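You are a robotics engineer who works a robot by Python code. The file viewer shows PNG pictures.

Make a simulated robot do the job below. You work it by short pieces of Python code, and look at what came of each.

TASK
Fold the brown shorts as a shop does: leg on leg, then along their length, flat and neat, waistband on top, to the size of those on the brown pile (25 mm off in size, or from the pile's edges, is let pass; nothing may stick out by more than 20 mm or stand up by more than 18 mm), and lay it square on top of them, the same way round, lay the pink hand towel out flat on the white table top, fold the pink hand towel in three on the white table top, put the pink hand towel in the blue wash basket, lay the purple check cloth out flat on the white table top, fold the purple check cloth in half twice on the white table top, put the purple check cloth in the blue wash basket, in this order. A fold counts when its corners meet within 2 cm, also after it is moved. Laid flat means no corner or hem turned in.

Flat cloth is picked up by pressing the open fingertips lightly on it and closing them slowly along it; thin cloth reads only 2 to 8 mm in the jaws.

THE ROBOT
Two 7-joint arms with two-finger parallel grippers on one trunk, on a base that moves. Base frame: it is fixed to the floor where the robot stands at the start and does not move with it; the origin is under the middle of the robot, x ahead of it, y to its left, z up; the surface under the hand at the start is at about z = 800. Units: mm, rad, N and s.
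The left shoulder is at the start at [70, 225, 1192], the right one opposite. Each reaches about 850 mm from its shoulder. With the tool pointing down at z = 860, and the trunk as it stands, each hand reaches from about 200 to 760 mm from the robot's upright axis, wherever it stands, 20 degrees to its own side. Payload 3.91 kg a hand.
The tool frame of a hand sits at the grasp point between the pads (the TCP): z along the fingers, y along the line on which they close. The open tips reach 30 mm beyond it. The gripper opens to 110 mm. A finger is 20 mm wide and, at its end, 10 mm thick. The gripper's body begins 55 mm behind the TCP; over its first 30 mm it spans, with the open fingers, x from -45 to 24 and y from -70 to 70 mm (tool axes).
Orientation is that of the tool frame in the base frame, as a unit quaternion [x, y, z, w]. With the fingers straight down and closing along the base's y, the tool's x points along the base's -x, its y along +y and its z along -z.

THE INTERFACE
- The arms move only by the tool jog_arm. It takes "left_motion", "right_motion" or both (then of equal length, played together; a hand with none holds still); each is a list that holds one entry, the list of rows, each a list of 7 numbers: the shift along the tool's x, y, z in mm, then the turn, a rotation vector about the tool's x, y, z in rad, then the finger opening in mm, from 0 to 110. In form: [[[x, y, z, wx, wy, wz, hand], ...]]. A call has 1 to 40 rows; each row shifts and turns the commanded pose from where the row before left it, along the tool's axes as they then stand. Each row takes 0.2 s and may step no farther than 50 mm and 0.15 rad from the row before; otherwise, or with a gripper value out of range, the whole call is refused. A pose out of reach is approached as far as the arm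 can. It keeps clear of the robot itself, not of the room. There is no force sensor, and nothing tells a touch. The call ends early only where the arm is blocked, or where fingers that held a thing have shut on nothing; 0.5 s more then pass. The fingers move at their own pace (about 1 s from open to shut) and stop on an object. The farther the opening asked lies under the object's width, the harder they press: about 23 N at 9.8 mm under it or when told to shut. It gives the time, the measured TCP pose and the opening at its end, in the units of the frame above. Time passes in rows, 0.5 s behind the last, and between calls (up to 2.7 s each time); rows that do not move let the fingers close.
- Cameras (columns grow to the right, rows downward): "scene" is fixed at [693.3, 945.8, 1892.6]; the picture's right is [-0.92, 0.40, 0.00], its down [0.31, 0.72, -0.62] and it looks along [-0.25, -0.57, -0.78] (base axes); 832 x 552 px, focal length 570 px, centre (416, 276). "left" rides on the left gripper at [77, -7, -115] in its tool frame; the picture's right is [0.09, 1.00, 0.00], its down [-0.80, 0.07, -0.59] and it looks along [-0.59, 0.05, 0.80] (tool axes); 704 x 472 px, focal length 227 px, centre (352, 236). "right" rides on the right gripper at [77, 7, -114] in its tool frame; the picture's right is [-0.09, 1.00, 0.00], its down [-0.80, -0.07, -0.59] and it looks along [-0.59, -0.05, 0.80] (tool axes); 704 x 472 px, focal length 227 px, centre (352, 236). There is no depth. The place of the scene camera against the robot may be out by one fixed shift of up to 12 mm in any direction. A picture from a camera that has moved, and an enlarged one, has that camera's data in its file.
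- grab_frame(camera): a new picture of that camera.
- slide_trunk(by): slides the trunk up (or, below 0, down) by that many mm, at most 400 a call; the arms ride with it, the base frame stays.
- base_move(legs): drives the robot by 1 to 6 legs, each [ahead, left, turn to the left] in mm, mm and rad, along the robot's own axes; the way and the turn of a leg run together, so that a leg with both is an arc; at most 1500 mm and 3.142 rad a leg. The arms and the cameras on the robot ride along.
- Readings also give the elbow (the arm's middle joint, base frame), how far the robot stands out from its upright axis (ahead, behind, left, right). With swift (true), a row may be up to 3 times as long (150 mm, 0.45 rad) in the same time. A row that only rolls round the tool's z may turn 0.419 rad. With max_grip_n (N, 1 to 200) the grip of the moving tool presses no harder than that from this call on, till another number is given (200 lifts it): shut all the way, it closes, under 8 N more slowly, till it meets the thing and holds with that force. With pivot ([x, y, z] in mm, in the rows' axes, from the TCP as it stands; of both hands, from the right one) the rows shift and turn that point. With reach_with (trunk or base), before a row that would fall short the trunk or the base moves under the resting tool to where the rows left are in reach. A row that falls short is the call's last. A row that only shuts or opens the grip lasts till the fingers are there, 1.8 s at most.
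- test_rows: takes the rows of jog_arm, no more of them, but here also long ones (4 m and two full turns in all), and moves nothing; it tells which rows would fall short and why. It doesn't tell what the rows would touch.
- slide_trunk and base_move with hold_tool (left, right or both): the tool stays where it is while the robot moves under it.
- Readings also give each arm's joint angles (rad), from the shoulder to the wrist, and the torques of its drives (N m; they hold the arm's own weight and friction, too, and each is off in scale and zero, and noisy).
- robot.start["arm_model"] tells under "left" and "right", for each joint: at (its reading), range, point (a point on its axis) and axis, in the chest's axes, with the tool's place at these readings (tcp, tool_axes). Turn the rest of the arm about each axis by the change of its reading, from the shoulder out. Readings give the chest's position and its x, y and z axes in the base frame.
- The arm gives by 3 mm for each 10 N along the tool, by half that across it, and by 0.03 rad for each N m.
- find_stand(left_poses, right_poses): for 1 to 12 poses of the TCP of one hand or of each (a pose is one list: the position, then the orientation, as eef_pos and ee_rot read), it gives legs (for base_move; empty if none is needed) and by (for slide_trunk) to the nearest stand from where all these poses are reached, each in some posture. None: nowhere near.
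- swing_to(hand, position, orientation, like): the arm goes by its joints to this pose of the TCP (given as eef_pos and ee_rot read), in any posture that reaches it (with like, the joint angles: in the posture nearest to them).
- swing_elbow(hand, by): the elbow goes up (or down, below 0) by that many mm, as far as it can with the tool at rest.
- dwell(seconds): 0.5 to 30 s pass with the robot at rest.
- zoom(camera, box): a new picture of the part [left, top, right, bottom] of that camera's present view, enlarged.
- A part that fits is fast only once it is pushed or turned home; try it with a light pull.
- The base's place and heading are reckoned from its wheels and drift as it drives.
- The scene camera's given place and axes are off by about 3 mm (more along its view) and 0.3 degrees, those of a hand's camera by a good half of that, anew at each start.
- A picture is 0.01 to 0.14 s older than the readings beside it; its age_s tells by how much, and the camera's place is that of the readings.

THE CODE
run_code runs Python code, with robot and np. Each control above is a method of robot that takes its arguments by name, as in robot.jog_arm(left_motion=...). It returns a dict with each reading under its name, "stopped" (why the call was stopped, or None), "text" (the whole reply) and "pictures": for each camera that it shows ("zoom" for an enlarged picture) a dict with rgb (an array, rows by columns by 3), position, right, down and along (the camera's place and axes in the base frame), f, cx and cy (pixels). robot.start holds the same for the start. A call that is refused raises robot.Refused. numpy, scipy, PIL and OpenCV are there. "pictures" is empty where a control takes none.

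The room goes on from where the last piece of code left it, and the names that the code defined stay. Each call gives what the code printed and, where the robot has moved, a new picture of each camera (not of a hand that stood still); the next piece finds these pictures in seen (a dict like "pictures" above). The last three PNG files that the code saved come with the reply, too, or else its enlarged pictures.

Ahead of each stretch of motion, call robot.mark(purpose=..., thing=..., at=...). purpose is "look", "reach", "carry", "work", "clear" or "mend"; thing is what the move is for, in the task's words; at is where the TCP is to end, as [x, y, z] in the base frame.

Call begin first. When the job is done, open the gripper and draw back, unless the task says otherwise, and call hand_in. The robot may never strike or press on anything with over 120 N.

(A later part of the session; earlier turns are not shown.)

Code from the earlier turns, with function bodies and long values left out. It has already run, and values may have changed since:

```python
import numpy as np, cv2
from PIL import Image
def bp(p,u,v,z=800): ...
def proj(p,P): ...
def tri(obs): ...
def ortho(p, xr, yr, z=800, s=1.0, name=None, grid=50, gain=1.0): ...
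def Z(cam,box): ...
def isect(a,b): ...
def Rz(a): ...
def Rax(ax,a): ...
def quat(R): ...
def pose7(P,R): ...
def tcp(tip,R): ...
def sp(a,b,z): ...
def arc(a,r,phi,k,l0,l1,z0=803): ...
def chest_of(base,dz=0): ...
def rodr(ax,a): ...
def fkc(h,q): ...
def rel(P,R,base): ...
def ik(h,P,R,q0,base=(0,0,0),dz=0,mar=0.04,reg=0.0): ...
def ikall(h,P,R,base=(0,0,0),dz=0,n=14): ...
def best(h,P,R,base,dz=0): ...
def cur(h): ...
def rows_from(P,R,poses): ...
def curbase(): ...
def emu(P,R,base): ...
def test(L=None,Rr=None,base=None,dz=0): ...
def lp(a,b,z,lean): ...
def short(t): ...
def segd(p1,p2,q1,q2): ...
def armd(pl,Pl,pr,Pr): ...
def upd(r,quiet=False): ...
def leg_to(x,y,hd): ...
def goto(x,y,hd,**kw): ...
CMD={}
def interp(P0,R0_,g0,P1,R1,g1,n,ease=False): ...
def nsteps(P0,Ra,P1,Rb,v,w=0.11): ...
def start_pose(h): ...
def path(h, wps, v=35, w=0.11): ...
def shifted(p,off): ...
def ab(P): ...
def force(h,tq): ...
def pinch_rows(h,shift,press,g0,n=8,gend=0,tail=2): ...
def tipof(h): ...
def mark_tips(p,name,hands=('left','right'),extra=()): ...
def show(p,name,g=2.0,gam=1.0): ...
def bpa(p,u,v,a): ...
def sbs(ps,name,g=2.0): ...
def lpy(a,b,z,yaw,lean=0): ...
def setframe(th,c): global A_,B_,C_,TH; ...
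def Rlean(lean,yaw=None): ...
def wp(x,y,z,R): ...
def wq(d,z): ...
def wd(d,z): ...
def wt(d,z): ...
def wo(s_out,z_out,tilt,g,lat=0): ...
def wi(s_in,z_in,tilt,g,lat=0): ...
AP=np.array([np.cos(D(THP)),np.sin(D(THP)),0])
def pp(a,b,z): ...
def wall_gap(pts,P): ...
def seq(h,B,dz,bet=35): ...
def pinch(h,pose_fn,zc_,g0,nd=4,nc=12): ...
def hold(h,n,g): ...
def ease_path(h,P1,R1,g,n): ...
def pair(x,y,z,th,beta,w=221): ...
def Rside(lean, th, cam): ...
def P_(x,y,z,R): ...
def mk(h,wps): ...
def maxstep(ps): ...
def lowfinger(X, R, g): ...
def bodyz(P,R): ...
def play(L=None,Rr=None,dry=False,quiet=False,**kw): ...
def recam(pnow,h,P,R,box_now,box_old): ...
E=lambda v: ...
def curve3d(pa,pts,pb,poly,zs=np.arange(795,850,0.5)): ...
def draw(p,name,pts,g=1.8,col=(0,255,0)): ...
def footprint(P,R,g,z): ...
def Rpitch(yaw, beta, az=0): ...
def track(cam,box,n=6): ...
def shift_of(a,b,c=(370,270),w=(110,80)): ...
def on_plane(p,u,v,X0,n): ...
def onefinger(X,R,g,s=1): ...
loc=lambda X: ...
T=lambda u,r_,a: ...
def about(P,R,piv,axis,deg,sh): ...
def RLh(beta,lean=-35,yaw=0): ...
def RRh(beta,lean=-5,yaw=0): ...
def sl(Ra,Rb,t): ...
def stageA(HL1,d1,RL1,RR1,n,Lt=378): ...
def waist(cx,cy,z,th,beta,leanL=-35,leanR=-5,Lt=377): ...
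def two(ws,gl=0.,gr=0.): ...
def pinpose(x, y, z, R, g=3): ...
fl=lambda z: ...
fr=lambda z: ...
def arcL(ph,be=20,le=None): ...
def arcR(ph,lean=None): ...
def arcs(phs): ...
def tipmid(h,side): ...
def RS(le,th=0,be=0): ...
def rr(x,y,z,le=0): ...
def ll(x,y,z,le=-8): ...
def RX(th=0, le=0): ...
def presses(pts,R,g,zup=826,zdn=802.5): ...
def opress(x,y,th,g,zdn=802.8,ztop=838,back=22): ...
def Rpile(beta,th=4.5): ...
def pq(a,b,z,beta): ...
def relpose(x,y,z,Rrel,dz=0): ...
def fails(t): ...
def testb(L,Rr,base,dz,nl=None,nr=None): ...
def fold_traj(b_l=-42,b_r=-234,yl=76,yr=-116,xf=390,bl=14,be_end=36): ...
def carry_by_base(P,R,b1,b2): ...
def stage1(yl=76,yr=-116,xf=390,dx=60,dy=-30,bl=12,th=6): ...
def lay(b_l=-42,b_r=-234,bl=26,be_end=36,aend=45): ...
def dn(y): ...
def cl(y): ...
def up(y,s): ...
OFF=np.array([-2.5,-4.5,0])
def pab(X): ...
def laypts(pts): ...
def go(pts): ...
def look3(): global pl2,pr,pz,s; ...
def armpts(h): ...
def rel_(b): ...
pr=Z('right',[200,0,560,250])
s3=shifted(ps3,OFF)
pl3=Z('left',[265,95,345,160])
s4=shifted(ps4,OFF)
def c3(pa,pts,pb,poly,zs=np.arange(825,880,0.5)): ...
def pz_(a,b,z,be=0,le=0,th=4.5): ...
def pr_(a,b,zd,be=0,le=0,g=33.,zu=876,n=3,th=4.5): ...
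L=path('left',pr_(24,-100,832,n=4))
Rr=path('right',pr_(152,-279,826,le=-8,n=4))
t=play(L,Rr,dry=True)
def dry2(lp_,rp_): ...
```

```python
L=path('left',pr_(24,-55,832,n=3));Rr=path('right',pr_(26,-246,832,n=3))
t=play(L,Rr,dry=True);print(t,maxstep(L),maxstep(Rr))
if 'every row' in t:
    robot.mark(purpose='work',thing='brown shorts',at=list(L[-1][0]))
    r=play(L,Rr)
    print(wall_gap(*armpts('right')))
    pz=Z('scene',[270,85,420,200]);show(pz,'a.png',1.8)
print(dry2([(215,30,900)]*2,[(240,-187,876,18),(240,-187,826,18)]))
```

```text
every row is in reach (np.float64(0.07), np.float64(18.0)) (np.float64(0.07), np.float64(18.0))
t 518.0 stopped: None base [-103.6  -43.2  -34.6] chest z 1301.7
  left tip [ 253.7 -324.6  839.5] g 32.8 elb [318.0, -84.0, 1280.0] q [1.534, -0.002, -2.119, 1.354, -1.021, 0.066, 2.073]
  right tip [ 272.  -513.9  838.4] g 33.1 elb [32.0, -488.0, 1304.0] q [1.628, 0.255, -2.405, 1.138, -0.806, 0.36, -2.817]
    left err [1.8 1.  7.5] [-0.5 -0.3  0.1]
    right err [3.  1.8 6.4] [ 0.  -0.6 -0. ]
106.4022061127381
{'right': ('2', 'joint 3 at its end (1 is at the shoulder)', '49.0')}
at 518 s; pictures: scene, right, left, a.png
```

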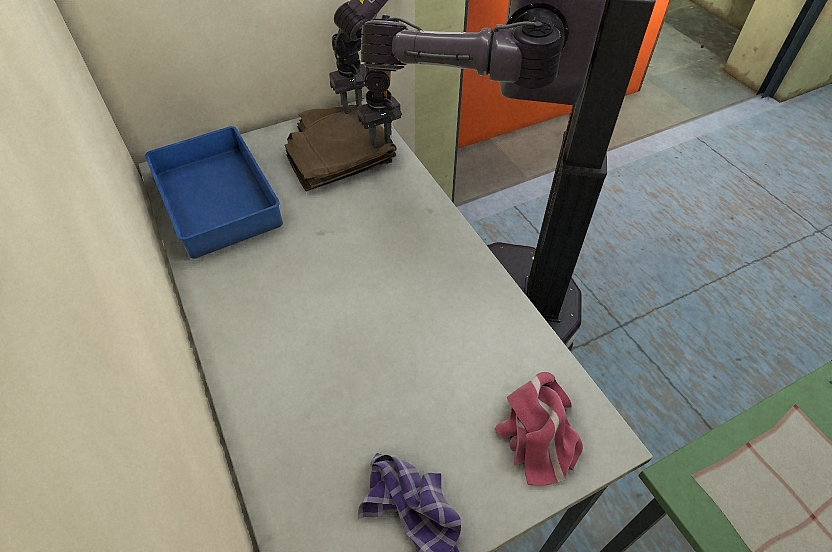

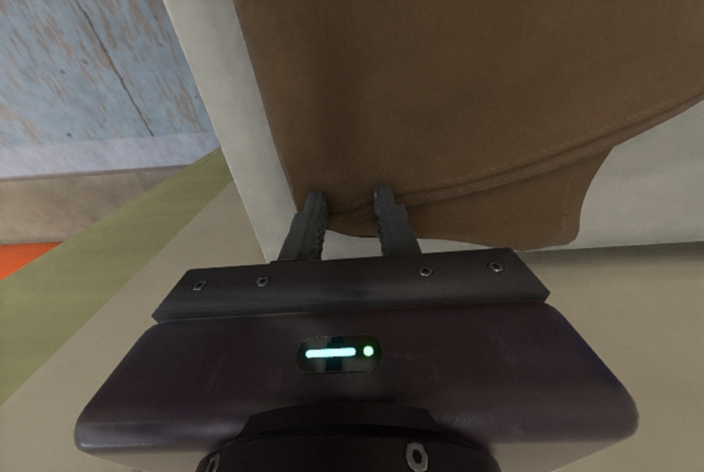

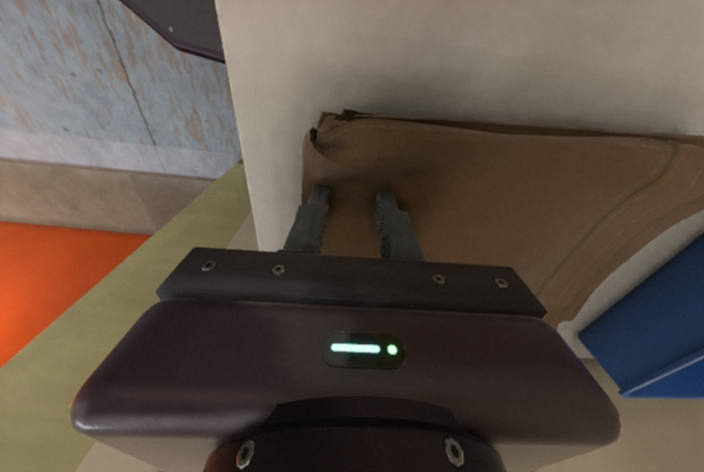

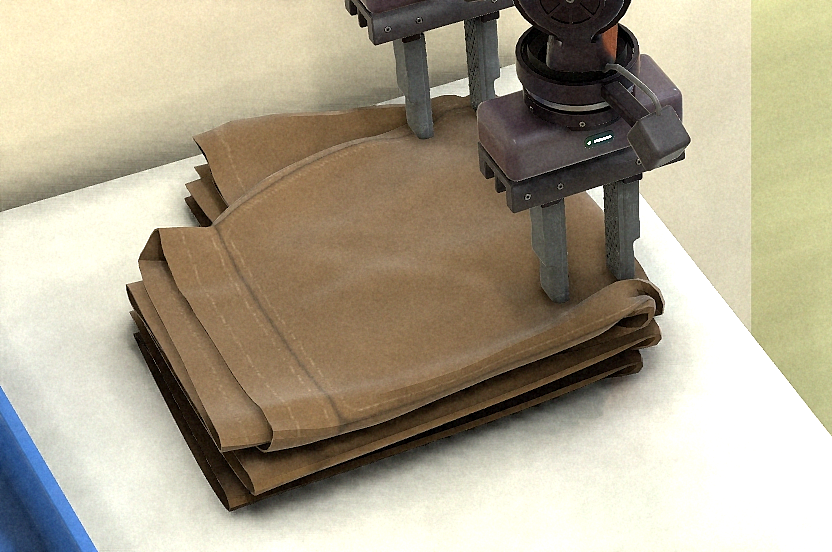

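```python
def prs(lst,start):
    w=[(*pz_(*start),33.,1)]
    for it in lst:
        a,b,zd=it[:3];kw=it[3] if len(it)>3 else {}
        w+=pr_(a,b,zd,n=2,zu=872,**kw)+[(*pz_(a,b,862,kw.get('be',0),kw.get('le',0)),kw.get('g',33.),1)]
    return w
wl=prs([(28,-10,837),(118,-7,834.5),(210,-6,831)],(24,-55,864))+[(*pz_(215,0,890),33.,2)]
wr=prs([(24,-198,835),(112,-222,835),(150,-280,825,dict(be=8,le=-8))],(26,-246,864))+[(*pz_(170,-240,900,10,-4),33.,2)]
L=path('left',wl);Rr=path('right',wr)
print(len(L),maxstep(L),maxstep(Rr));t=play(L,Rr,dry=True);print(t)
if 'every row' in t:
    robot.mark(purpose='work',thing='brown shorts',at=list(pz_(210,-6,831)[0]))
    r=play(L,Rr)
    print(wall_gap(*armpts('right')))
    pz=Z('scene',[270,85,420,200]);show(pz,'a.png',1.8);s=shifted(pz,OFF)
    pl2=Z('left',[100,60,520,260]);show(pl2,'b.png',2.0)
    pr=Z('right',[130,30,520,260]);show(pr,'c.png',2.0)
```

```text
24 (np.float64(0.0), np.float64(46.3)) (np.float64(0.099), np.float64(45.9))
every row is in reach
t 524.0 stopped: None base [-103.6  -43.2  -34.6] chest z 1301.2
  left tip [ 439.1 -254.8  890.3] g 32.8 elb [364.0, -1.0, 1317.0] q [1.663, 0.316, -2.159, 1.255, -1.051, 0.243, 1.663]
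  right tip [ 412.7 -497.   901. ] g 33.1 elb [82.0, -426.0, 1295.0] q [1.593, -0.009, -2.299, 0.724, -0.876, 0.422, -2.878]
    left err [1.3 0.9 0.3] [-0.2 -0.1 -0. ]
    right err [0.8 1.6 1. ] [-0.3 -0.1 -0.1]
116.33774613559655
at 524 s; pictures: scene, right, left, a.png, b.png, c.png
```

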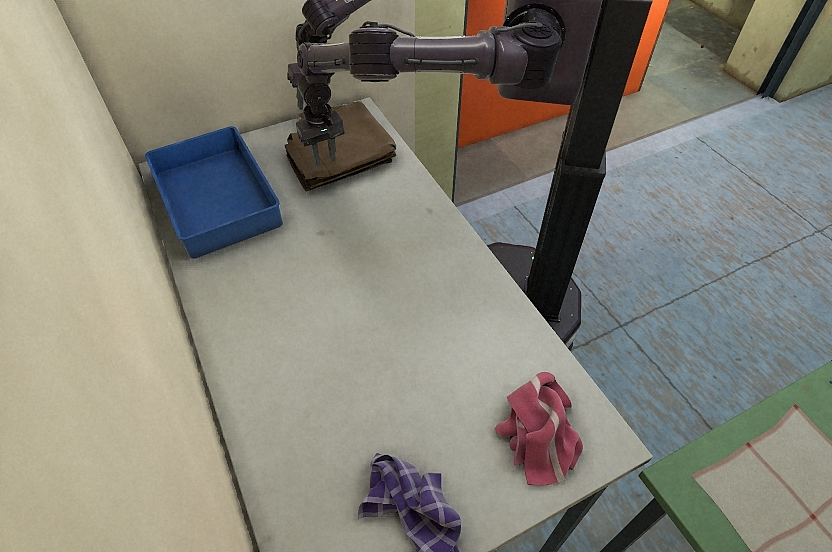

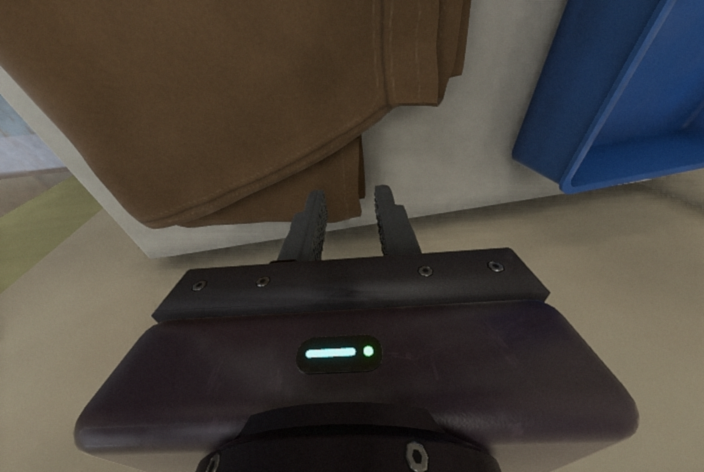

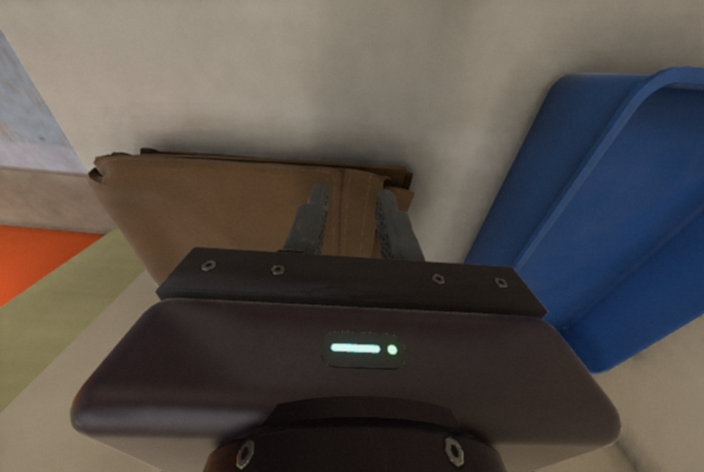

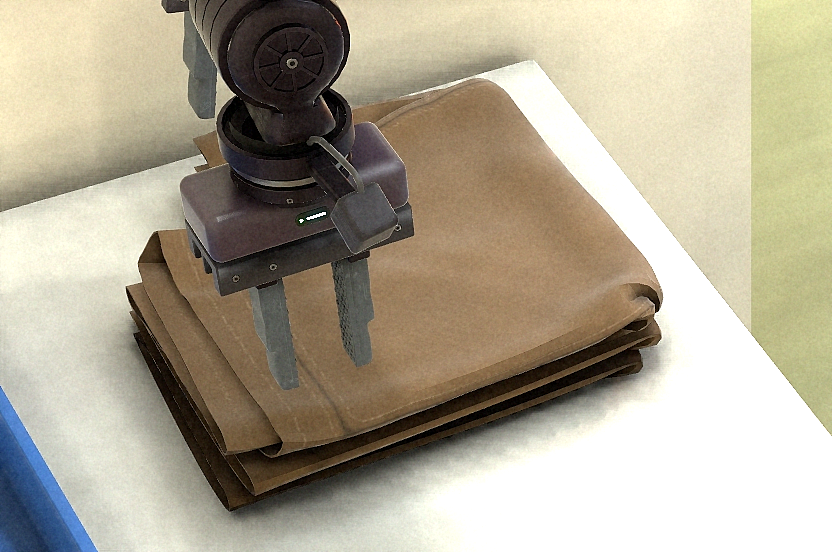

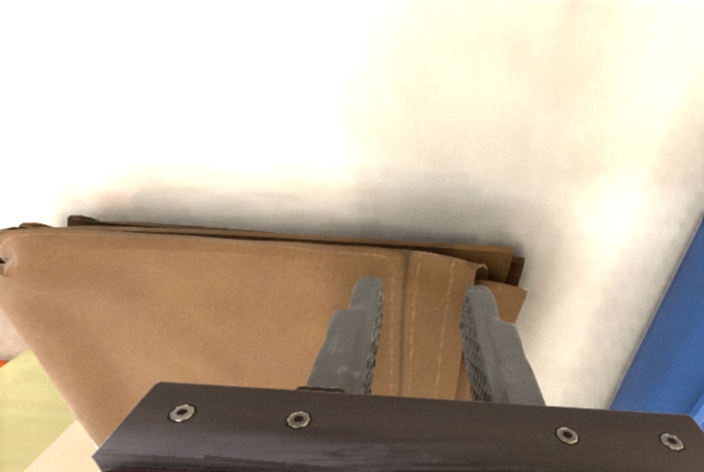

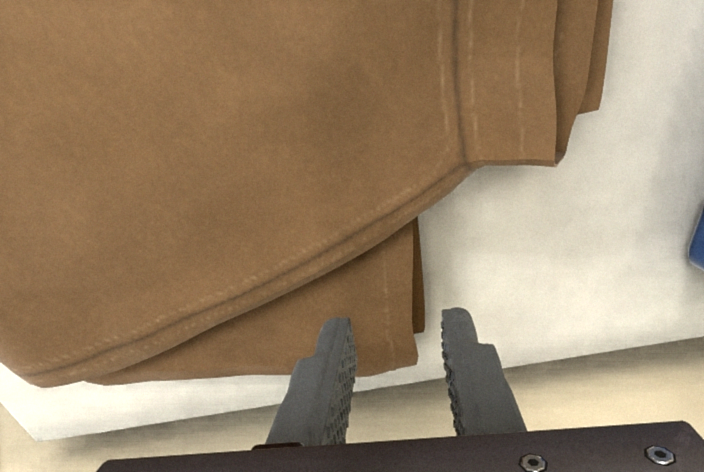

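```python
ps3=Z('scene',[360,130,405,166]);show(ps3,'a.png',2.0);s3=shifted(ps3,OFF)
pl3=Z('left',[80,135,160,200]);show(pl3,'b.png',2.0)
pr3=Z('right',[0,60,240,240]);show(pr3,'c.png',2.0)
for n,a,b in [('waist R',(158,230),(556,163)),('hem',(192,137),(417,363)),('pleat',(139,262),(572,125))]:
    X,e=tri([(s,*a),(pr,*b)]);print(n,pab(X),e)
for n,a,b in [('pile corner',(254,495),(513,248)),('inner',(226,453),(527,292)),('outer',(282,445),(485,268)),('band',(346,432),(408,255))]:
    X,e=tri([(s,*a),(pl2,*b)]);print(n,pab(X),e)
```

```text
waist R [ 246.6 -191.1  864.5] [np.float64(0.1), np.float64(0.1)]
hem [ 188.7 -291.2  847.5] [np.float64(1.5), np.float64(1.5)]
pleat [ 261.6 -182.6  850.4] [np.float64(2.7), np.float64(2.7)]
pile corner [268.2   5.4 818.8] [np.float64(0.5), np.float64(0.5)]
inner [275.6 -11.2 840.6] [np.float64(0.3), np.float64(0.3)]
outer [247.4   4.1 847.3] [np.float64(0.5), np.float64(0.5)]
band [208.    4.6 840.9] [np.float64(0.6), np.float64(0.6)]
at 524 s; pictures: a.png, b.png, c.png
```

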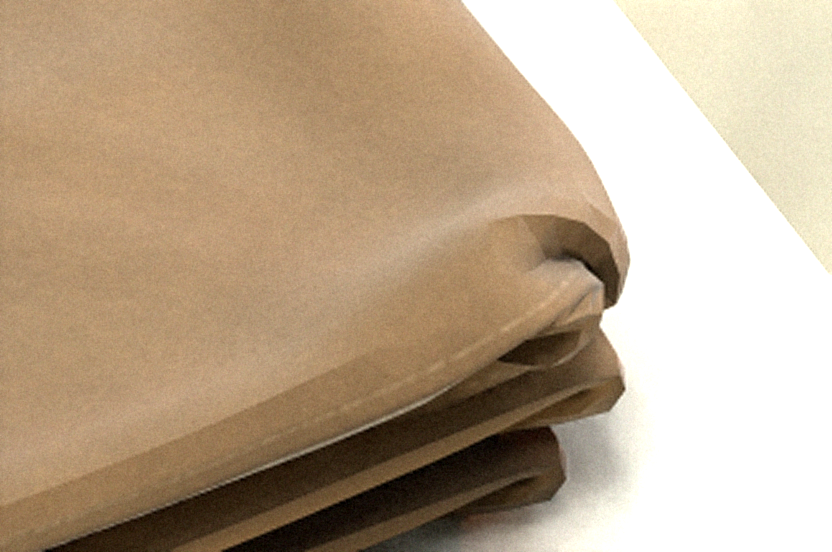

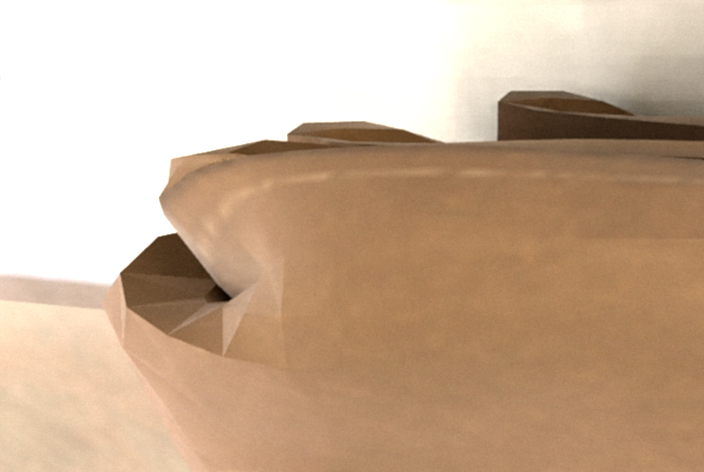

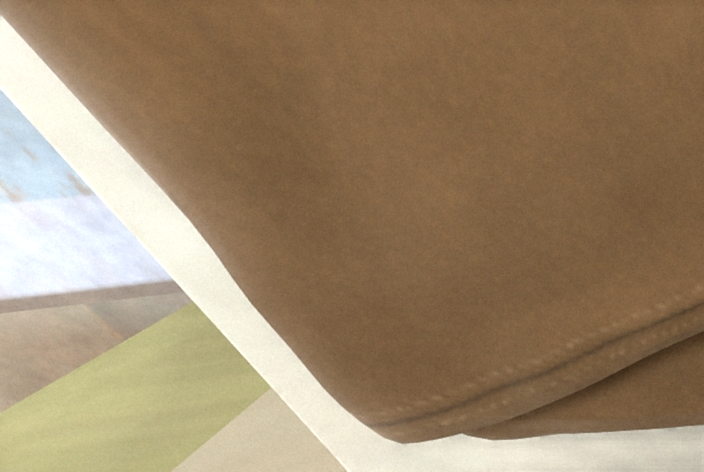

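```python
for n,a,b in [('top',(520,216),(224,357)),('2',(555,215),(168,335)),('3',(585,224),(124,340)),('4',(612,248),(120,275)),('5',(620,290),(158,238)),('pile',(625,388),(288,135))]:
    X,e=tri([(s3,*a),(pl3,*b)]);print(n,pab(X),e)
# silhouettes of the fold: lines in the (a,z) plane at several b
def sil(p,pts,bs):
    pts=np.array(pts,float);dense=np.concatenate([np.linspace(a,b,40) for a,b in zip(pts,pts[1:])])
    for b in bs:
        row=[]
        for z in (845,855,865):
            Xs=np.array([pab(bp(p,u,v,z)) for u,v in dense]);i=np.argmin(abs(Xs[:,1]-b));row.append(Xs[i,0] if abs(Xs[i,1]-b)<5 else None)
        print(b,row)
print('scene');sil(s,[(495,83),(520,110),(545,145),(575,178),(610,215),(645,255),(660,285)],[-40,-80,-120,-160,-200,-235])
print('right');sil(pr3,[(0,17),(90,120),(185,215),(250,302),(310,375),(350,412)],[-120,-160,-200,-235])
print('left');sil(pl2,[(0,285),(45,365),(95,440)],[-40,-80,-120,-160])
```

```text
top [ 18.9 -11.5 866.3] [np.float64(0.6), np.float64(0.6)]
2 [ 12.4 -10.3 864.8] [np.float64(0.5), np.float64(0.5)]
3 [  5.3 -11.8 861.2] [np.float64(2.2), np.float64(2.2)]
4 [  2.3  -7.3 856.3] [np.float64(1.1), np.float64(1.1)]
5 [  1.6  -5.3 848.7] [np.float64(1.9), np.float64(1.9)]
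pile [  4.    0.7 830.5] [np.float64(1.7), np.float64(1.7)]
scene
-40 [np.float64(-10.2), np.float64(-6.7), np.float64(-1.5)]
-80 [np.float64(-11.8), np.float64(-5.9), np.float64(0.1)]
-120 [np.float64(-9.7), np.float64(-3.4), np.float64(2.8)]
-160 [np.float64(-7.3), np.float64(-1.2), np.float64(4.7)]
-200 [np.float64(-6.7), np.float64(-1.8), np.float64(3.3)]
-235 [np.float64(-7.1), np.float64(-0.9), np.float64(5.1)]
right
-120 [None, None, None]
-160 [np.float64(-13.6), np.float64(-4.9), np.float64(3.7)]
-200 [np.float64(-12.1), np.float64(-3.8), np.float64(4.5)]
-235 [np.float64(-14.3), np.float64(-5.4), np.float64(3.9)]
left
-40 [np.float64(-11.5), np.float64(-0.3), np.float64(10.9)]
-80 [np.float64(-13.7), np.float64(-2.1), np.float64(9.8)]
-120 [np.float64(-13.0), np.float64(-1.1), np.float64(10.9)]
-160 [None, None, None]
at 524 s; pictures: none, as the robot has not moved
```

```python
for dz in (-50,-90):
  for be in (10,18):
    Lq=[(*pz_(15,-20,880),0),(*pz_(15,-8,838),0)]
    Rq=[(*pz_(240,-165,880,be),0),(*pz_(240,-198,822,be),0)]
    print(dz,be,fails(test(Lq,Rq,dz=dz)))
```

```text
-50 10 {'left': ('1', 'meet the other arm', '40.0'), 'right': ('1, 2', 'joint 3 at its end (1 is at the shoulder)', '21.0')}
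-50 18 {}
-90 10 {'left': ('1', 'meet the other arm', '22.0'), 'right': ('1, 2', 'meet the other arm', '24.0')}
-90 18 {}
at 524 s; pictures: scene
```

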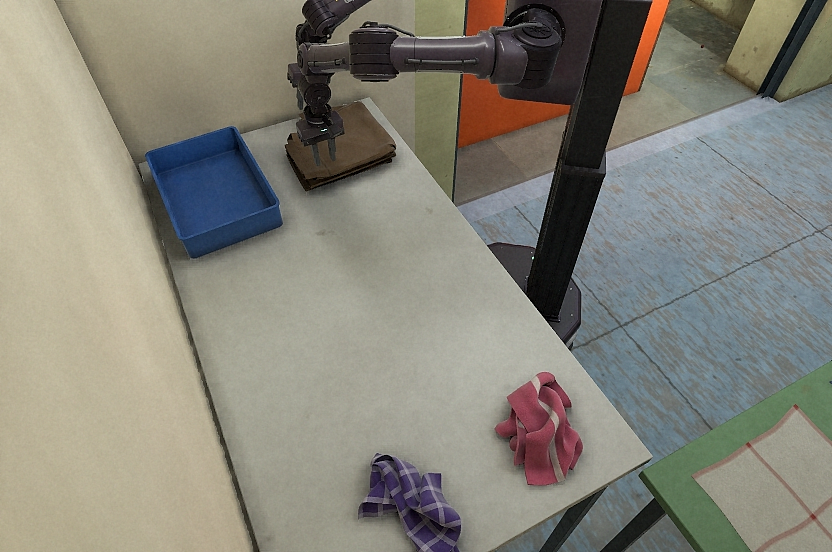

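```python
robot.mark(purpose='work',thing='brown shorts',at=list(pz_(15,-6,836)[0]))
upd(robot.slide_trunk(by=-70,hold_tool='both'),True);CMD.clear();print(wall_gap(*armpts('right')))
L=path('left',[(*pz_(17,-22,880),0.,6),(*pz_(16,-13,852),0.,2),(*pz_(15,-7,836),0.,2),(*pz_(15,-7,836),0.,5),(*pz_(15,-7,868),0.,2),(*pz_(60,30,915),0.,3)])
Rr=path('right',[(*pz_(246,-172,880,18),0.,6),(*pz_(247,-189,848,18),0.,2),(*pz_(247,-197,828,18),0.,2),(*pz_(247,-197,828,18),0.,5),(*pz_(246,-197,868,18),0.,2),(*pz_(205,-230,915,14),25.,3)])
t=play(L,Rr,dry=True);print(t,maxstep(L),maxstep(Rr))
if 'every row' in t:
    r=play(L,Rr)
    pz=Z('scene',[270,85,420,200]);show(pz,'a.png',1.8);s=shifted(pz,OFF)
    pl2=Z('left',[200,120,400,254]);show(pl2,'b.png',2.0)
    pr=Z('right',[130,30,520,260]);show(pr,'c.png',2.0)
```

```text
115.84325921202833
every row is in reach (np.float64(0.001), np.float64(33.5)) (np.float64(0.026), np.float64(23.3))
t 530.8 stopped: None base [-103.6  -43.2  -34.6] chest z 1231.4
  left tip [ 280.6 -239.   914.3] g 0.0 elb [365.0, 24.0, 1295.0] q [1.82, 0.394, -1.929, 1.869, -1.257, 0.141, 2.14]
  right tip [ 446.6 -485.9  914.2] g 24.8 elb [83.0, -419.0, 1270.0] q [1.747, -0.031, -2.36, 0.73, -0.81, 0.627, -2.784]
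    left err [-0.3 -1.1 -0.7] [-0.   0.2 -0. ]
    right err [ 0.6 -0.2 -0.8] [ 0.  -0.1  0.1]
at 531 s; pictures: scene, right, left, a.png, b.png, c.png
```

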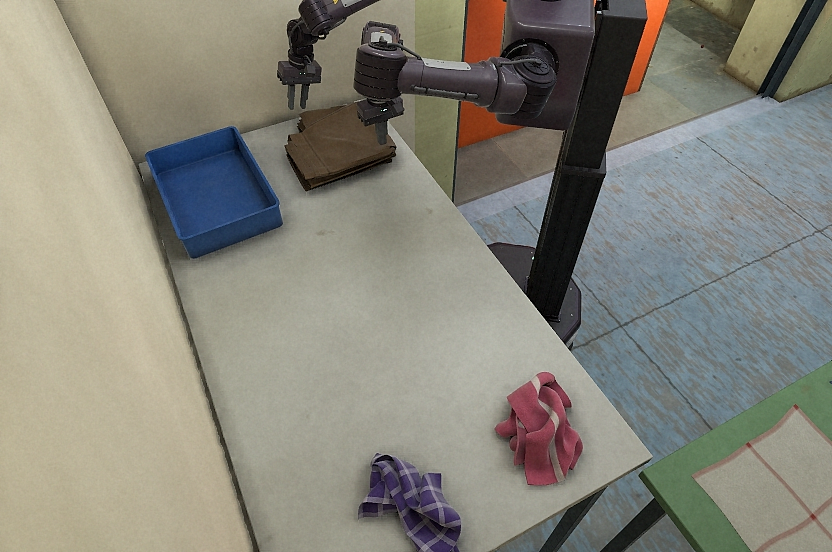

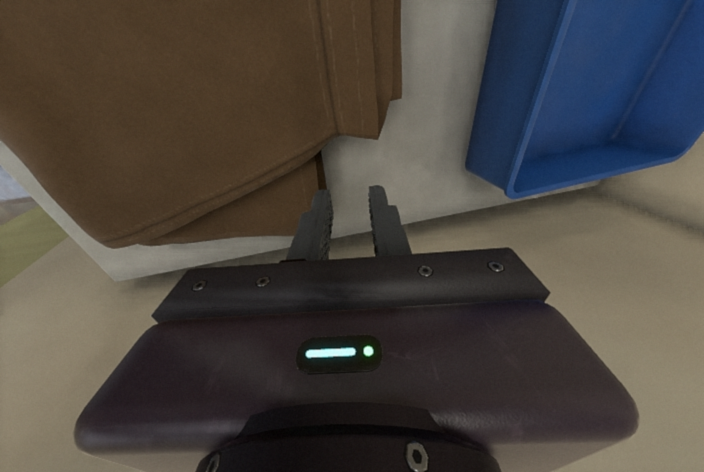

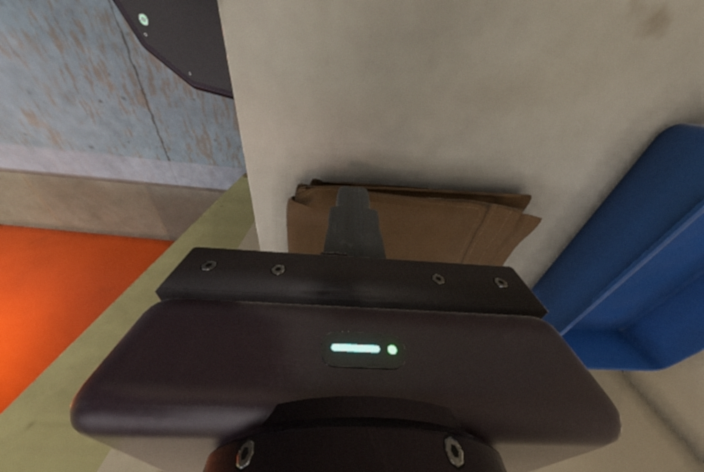

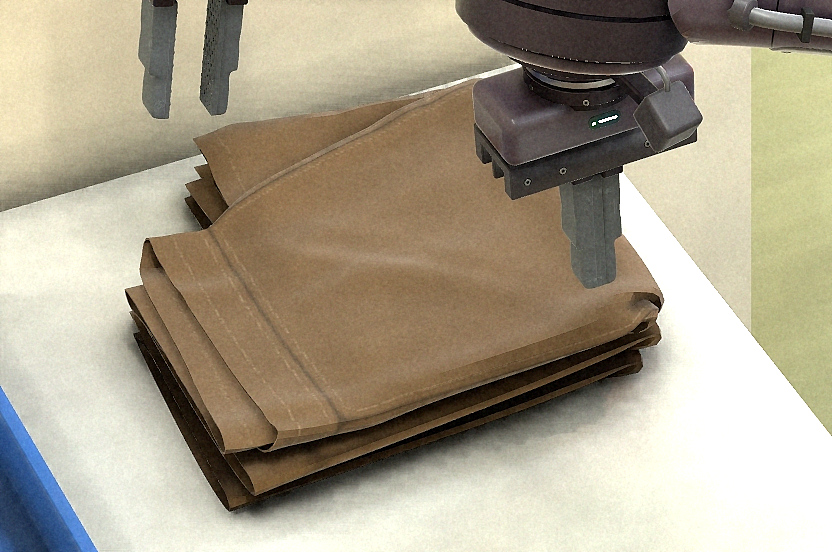

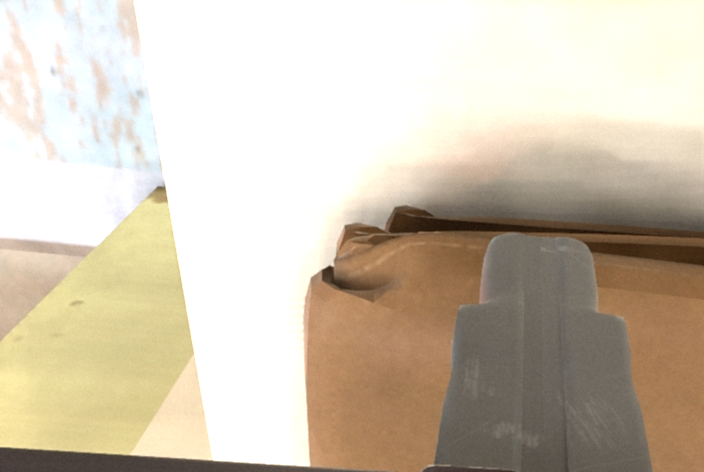

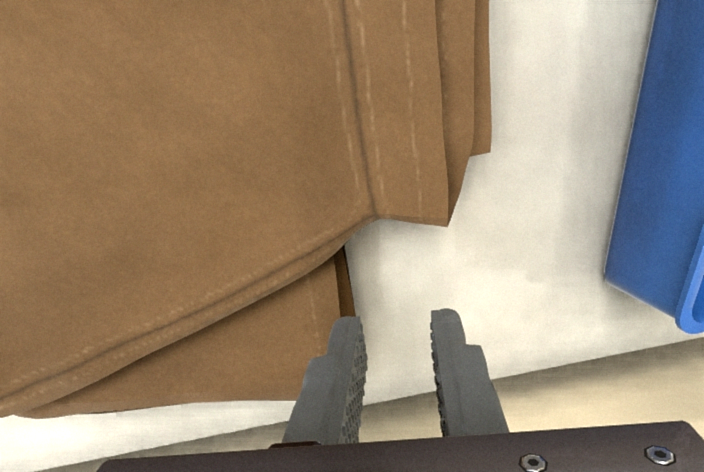

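```python
ps4=Z('scene',[282,105,362,158]);show(ps4,'a.png',2.0);s4=shifted(ps4,OFF)
ps3=Z('scene',[360,130,405,166]);show(ps3,'b.png',2.0);s3=shifted(ps3,OFF)
pl3=Z('left',[275,170,335,210]);show(pl3,'c.png',2.0)
for n,a,b in [('waist R',(146,238),(447,226)),('band R',(209,229),(376,216)),('pile',(125,289),(490,152)),('pleat',(140,270),(470,158))]:
    X,e=tri([(s,*a),(pr,*b)]);print(n,pab(X),e)
c3(pr,[(345,230),(280,260),(200,305),(120,345),(50,382)],s,[(209,229),(240,200),(280,176),(330,148),(380,120),(420,100),(450,88),(472,80)])
```

```text
waist R [ 250.3 -207.8  848.3] [np.float64(0.8), np.float64(0.8)]
band R [ 213.9 -197.6  849.2] [np.float64(0.1), np.float64(0.1)]
pile [ 276.  -178.7  839.6] [np.float64(0.6), np.float64(0.6)]
pleat [ 263.3 -179.7  848. ] [np.float64(1.8), np.float64(1.8)]
(345, 230) [ 197.2 -199.7  857.5] 0.3
(280, 260) [ 165.8 -206.7  863. ] 0.1
(200, 305) [ 125.9 -221.2  861.5] 0.4
(120, 345) [  86.4 -233.   862. ] 0.2
(50, 382) [  49.1 -245.8  859.5] 0.2
at 531 s; pictures: a.png, b.png, c.png
```

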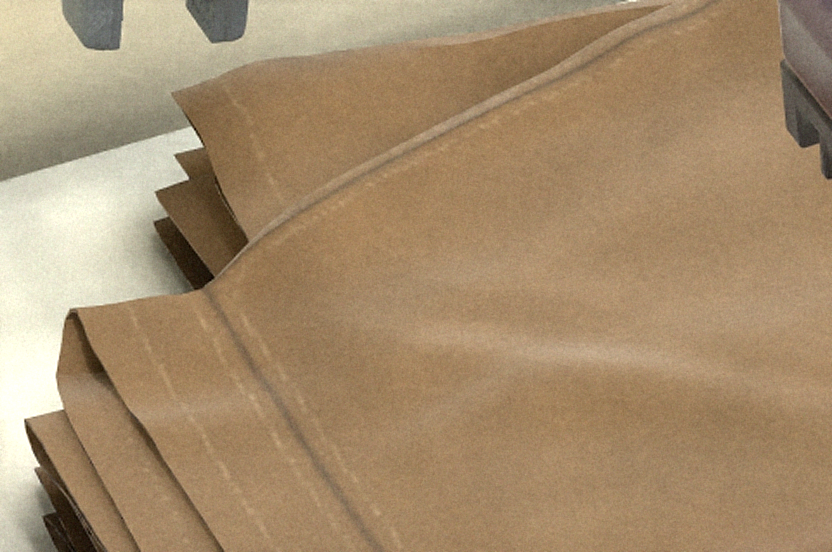

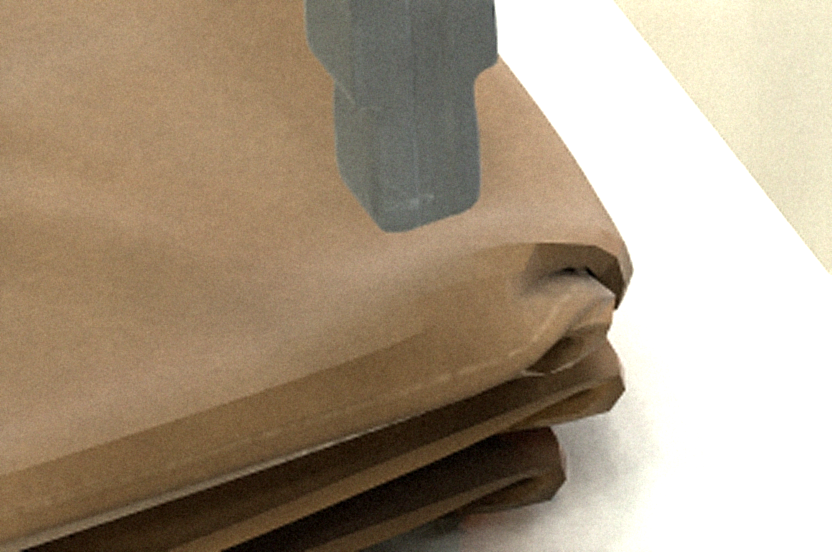

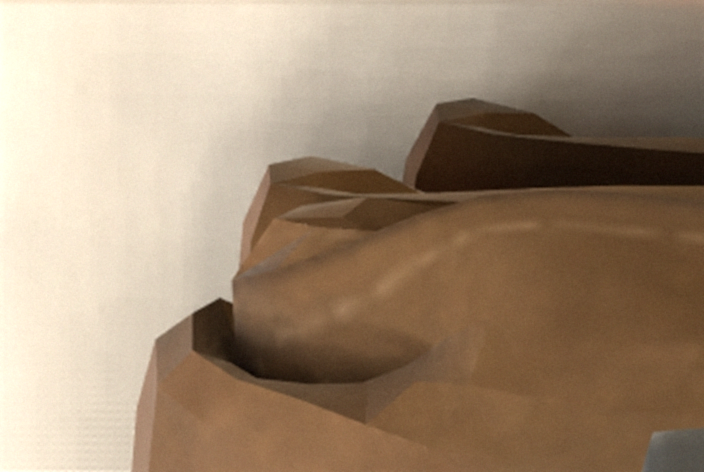

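```python
for n,a,b in [('top',(533,244),(365,422)),('2',(590,244),(250,380)),('3',(618,258),(192,352)),('pile',(625,388),(270,165))]:
    X,e=tri([(s3,*a),(pl3,*b)]);print(n,pab(X),e)
print('edge',[pab(bp(pr,*q,855)) for q in [(376,218),(345,243),(280,280),(200,327),(120,368),(50,402)]])
print('pile waist corner',[pab(bp(s4,35,468,z)) for z in (820,824,828)],'hem',[pab(bp(s4,174,154,z)) for z in (815,820)],[pab(bp(s4,155,191,z)) for z in (815,820)])
p0=shifted(robot.start['pictures']['scene'],OFF)
old=ortho(p0,(190,540),(-600,-210),826,2.0,gain=1.7);new=ortho(s,(190,540),(-600,-210),850,2.0,gain=1.7)
Image.fromarray(np.hstack([old,new])).save('a.png')
pl4=Z('left',[440,175,560,255]);show(pl4,'b.png',2.0)
```

```text
top [ 17.1  -7.3 861.1] [np.float64(1.4), np.float64(1.4)]
2 [  7.   -4.8 859.3] [np.float64(1.1), np.float64(1.1)]
3 [  0.8  -5.9 853. ] [np.float64(1.1), np.float64(1.1)]
pile [  3.2   0.5 828. ] [np.float64(1.2), np.float64(1.2)]
edge [array([ 212.6, -197.1,  855. ]), array([ 196.5, -206. ,  855. ]), array([ 163. , -218.1,  855. ]), array([ 120.3, -234.1,  855. ]), array([  77.7, -247.5,  855. ]), array([  40.4, -258.3,  855. ])]
pile waist corner [array([ 276. , -182.3,  820. ]), array([ 277. , -177.2,  824. ]), array([ 278.1, -172.2,  828. ])] hem [array([ 188.2, -307.8,  815. ]), array([ 189.9, -300.9,  820. ])] [array([ 199.5, -293.5,  815. ]), array([ 201.2, -286.6,  820. ])]
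at 531 s; pictures: a.png, b.png
```

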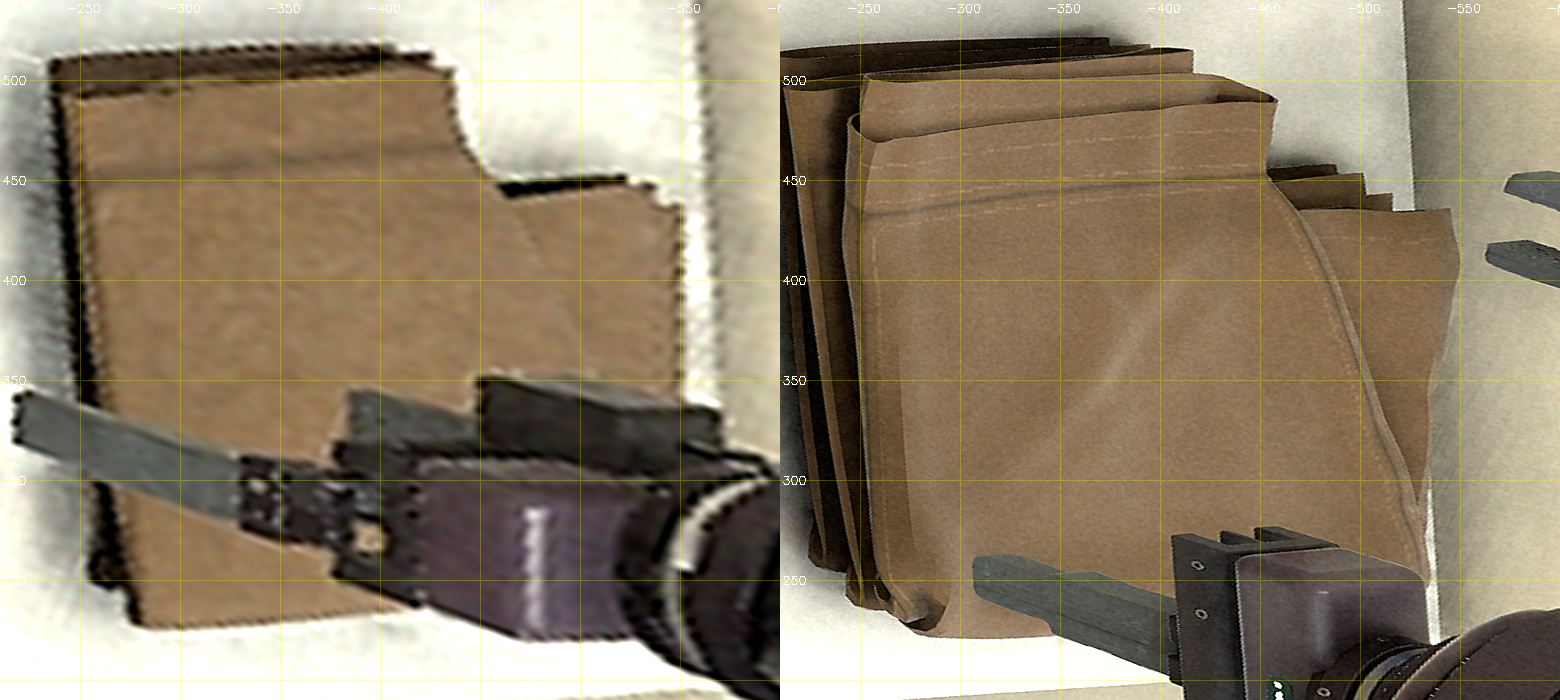

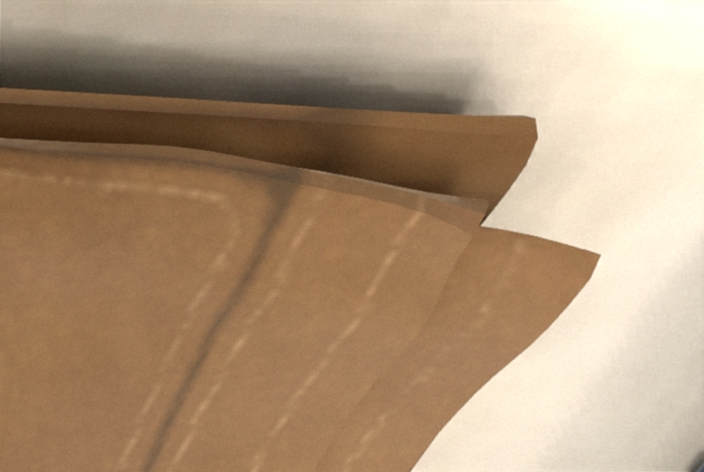

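```python
L=path('left',[(*pz_(228,-32,872),0.,5),(*pz_(228,-32,842),0.,2),(*pz_(228,-32,832),0.,2),(*pz_(228,-32,832),0.,1),(*pz_(229,-20,832),0.,4),(*pz_(229,-20,832),0.,1)])
t=play(L,None,dry=True);print(t,maxstep(L))
if 'every row' in t:
    robot.mark(purpose='work',thing='brown shorts',at=list(L[-1][0]))
    r=play(L,None)
    pz=Z('scene',[270,85,420,200]);show(pz,'a.png',1.8);s=shifted(pz,OFF)
    pr=Z('right',[130,30,520,260]);show(pr,'c.png',2.0)
```

```text
every row is in reach (np.float64(0.0), np.float64(36.8))
t 533.9 stopped: None base [-103.5  -43.4  -34.6] chest z 1231.1
  left tip [ 453.5 -281.3  837.2] g 0.0 elb [356.0, -22.0, 1245.0] q [1.655, 0.241, -2.129, 1.105, -1.096, 0.298, 1.599]
  right tip [ 445.5 -486.3  914.1] g 24.8 elb [83.0, -420.0, 1270.0] q [1.747, -0.031, -2.36, 0.731, -0.81, 0.625, -2.784]
    left err [ 0.  -6.4  5.2] [-0.7 -0.3 -0.2]
at 534 s; pictures: scene, left, a.png, c.png
```

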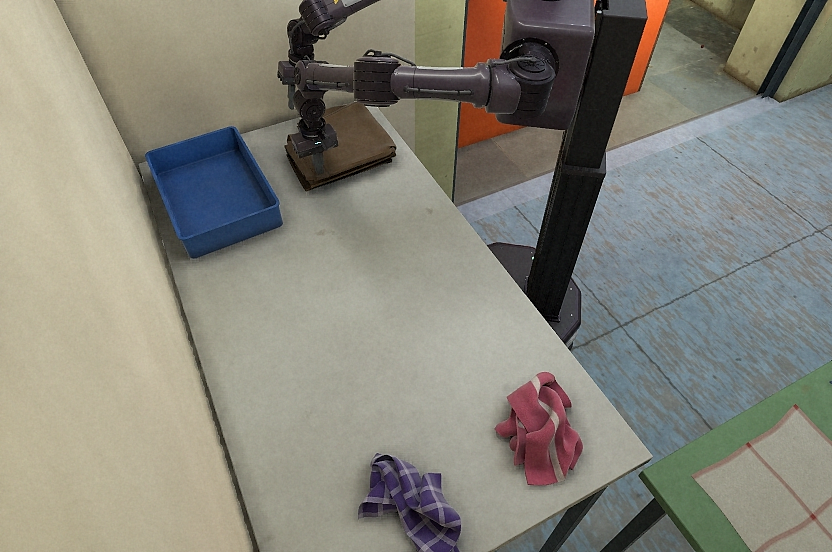

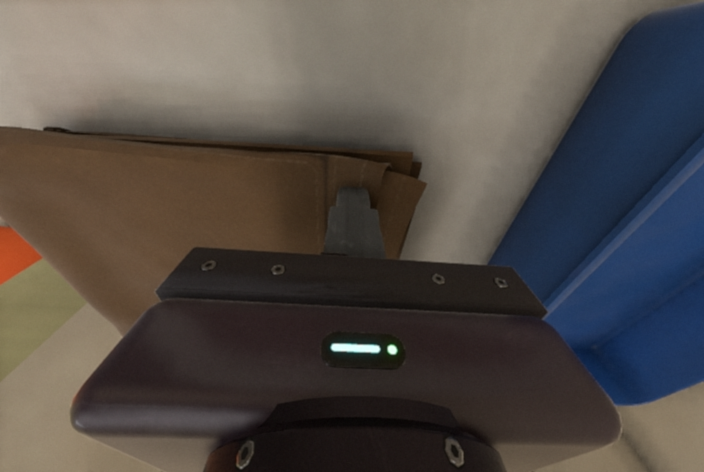

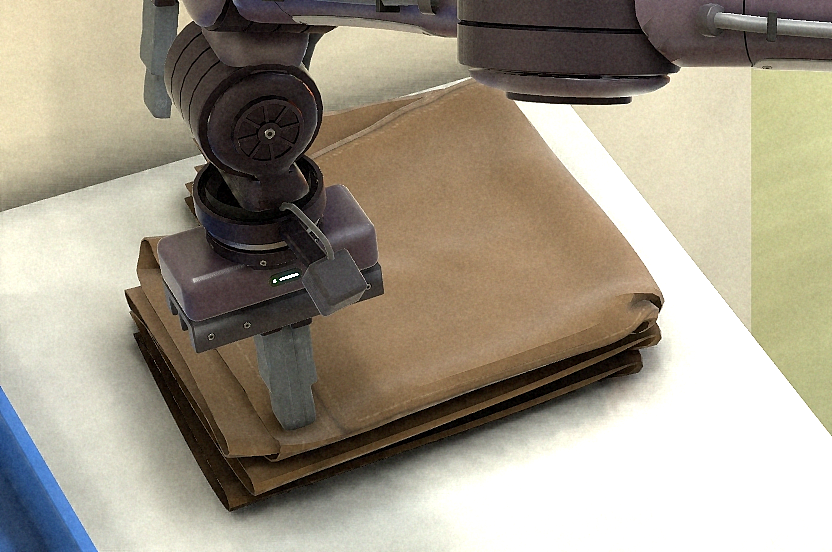

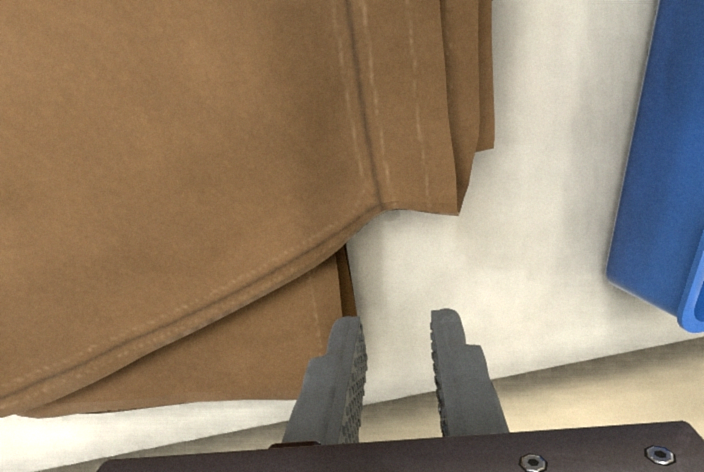

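```python
wl=[(*pz_(229,-21,836),0.,2),(*pz_(229,-20,836.5),0.,2),(*pz_(229,-20,872),0.,2),(*pz_(0,-12,876),0.,7)]
L=path('left',wl)
r=play(L,None,quiet=True)
pz=Z('scene',[270,85,420,200]);show(pz,'a.png',1.8);s=shifted(pz,OFF)
pr=Z('right',[130,30,520,260]);show(pr,'c.png',2.0)
edge=[(48,-251),(92,-238),(136,-224),(178,-208)]
for be in (0,8):
    print(be,fails(test([(*pz_(0,-12,876),0)]*2,[(*pz_(178,-208,876,be),12),(*pz_(178,-208,835,be),12)])))
```

```text
0 {'right': ('1, 2', 'joint 3 at its end (1 is at the shoulder)', '14.0')}
8 {}
at 537 s; pictures: scene, left, a.png, c.png
```

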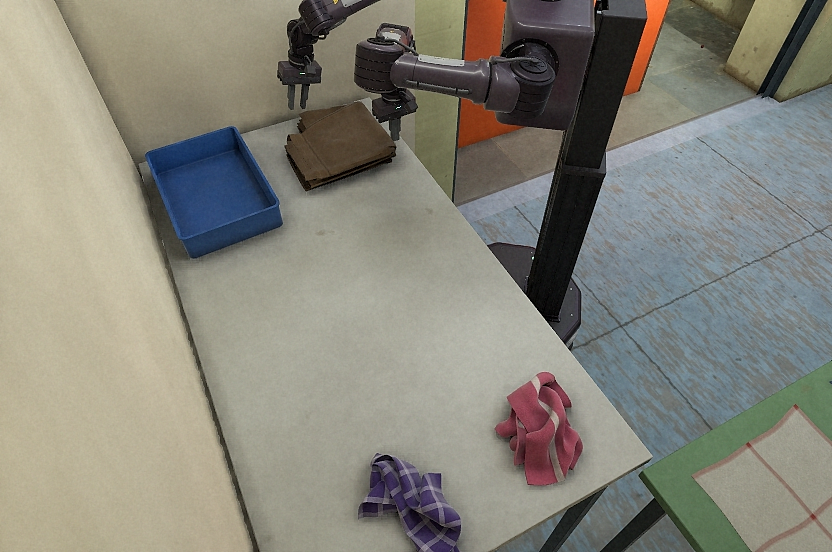

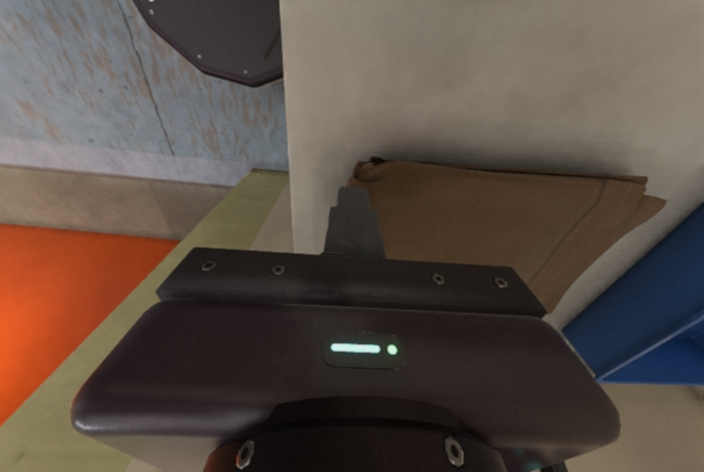

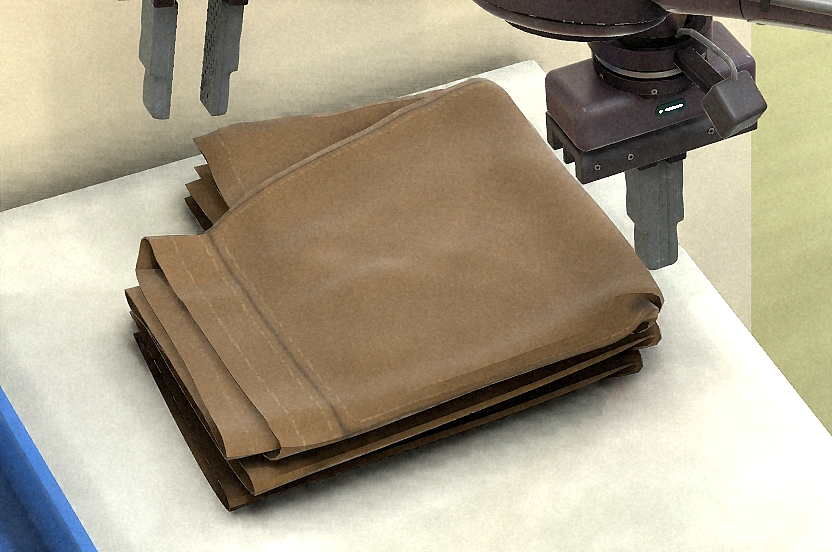

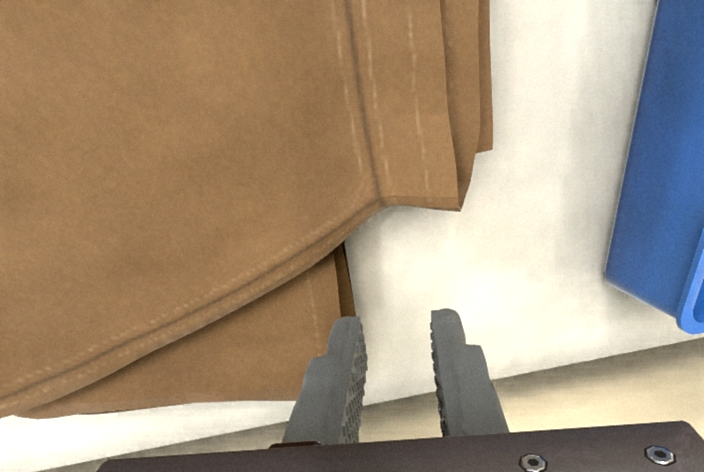

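```python
for n,a,b in [('waist R',(144,238),(459,209)),('band R',(207,234),(384,204)),('L corner',(125,290),(492,150))]:
    X,e=tri([(s,*a),(pr,*b)]);print(n,pab(X),e)
print('edge',[pab(bp(pr,*q,855)) for q in [(345,238),(280,278),(200,326),(120,368),(50,402)]])
def pr1(a,b,zd,be=0,n=1,hold_=2): return [(*pz_(a,b,868,be),0.,n),(*pz_(a,b,zd,be),0.,2),(*pz_(a,b,zd,be),0.,hold_),(*pz_(a,b,862,be),0.,1)]
wr=pr1(184,-206,835,8,3)+pr1(155,-217,835,6)+pr1(125,-228,835,3)+pr1(95,-238,835)+pr1(64,-247,835)+[(*pz_(130,-235,915,8),25.,3)]
wl=pr1(-1,-10,834,hold_=5)+pr1(3,-30,835,hold_=3)+pr1(12,-8,836,hold_=4)+[(*pz_(70,-20,915),25.,4)]
L=path('left',wl);Rr=path('right',wr);L+=[L[-1]]*(len(Rr)-len(L))
t=play(L,Rr,dry=True);print(t,len(L),len(Rr),maxstep(L),maxstep(Rr))
if 'every row' in t:
    robot.mark(purpose='work',thing='brown shorts',at=list(pz_(64,-247,835)[0]))
    r=play(L,Rr)
    pz=Z('scene',[270,85,420,200]);show(pz,'a.png',1.8);s=shifted(pz,OFF)
    pr=Z('right',[160,30,550,260]);show(pr,'b.png',2.0)
    pl3=Z('left',[240,110,330,170]);show(pl3,'c.png',2.0)
```

```text
waist R [ 253.6 -198.7  855.7] [np.float64(0.7), np.float64(0.7)]
band R [ 217.5 -192.2  850.5] [np.float64(0.4), np.float64(0.4)]
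L corner [ 276.4 -177.7  839.8] [np.float64(0.4), np.float64(0.4)]
edge [array([ 196.8, -203.5,  855. ]), array([ 163.3, -216.9,  855. ]), array([ 120.7, -233.3,  855. ]), array([  78.1, -247.2,  855. ]), array([  40.9, -258. ,  855. ])]
every row is in reach 35 35 (np.float64(0.0), np.float64(28.0)) (np.float64(0.052), np.float64(32.8))
t 545.5 stopped: None base [-103.6  -43.2  -34.6] chest z 1233.5
  left tip [ 294.6 -288.3  914.3] g 24.5 elb [353.0, -17.0, 1292.0] q [1.791, 0.257, -1.922, 1.642, -1.265, 0.187, 2.063]
  right tip [ 372.3 -496.4  914. ] g 24.8 elb [46.1, -461.0, 1305.0] q [1.857, 0.155, -2.33, 1.07, -0.885, 0.536, -2.784]
    left err [-0.3 -1.5 -0.7] [ 0.2 -0.1 -0. ]
    right err [ 0.6 -0.1 -1. ] [ 0.4 -0.2  0.4]
at 546 s; pictures: scene, right, left, a.png, b.png, c.png
```

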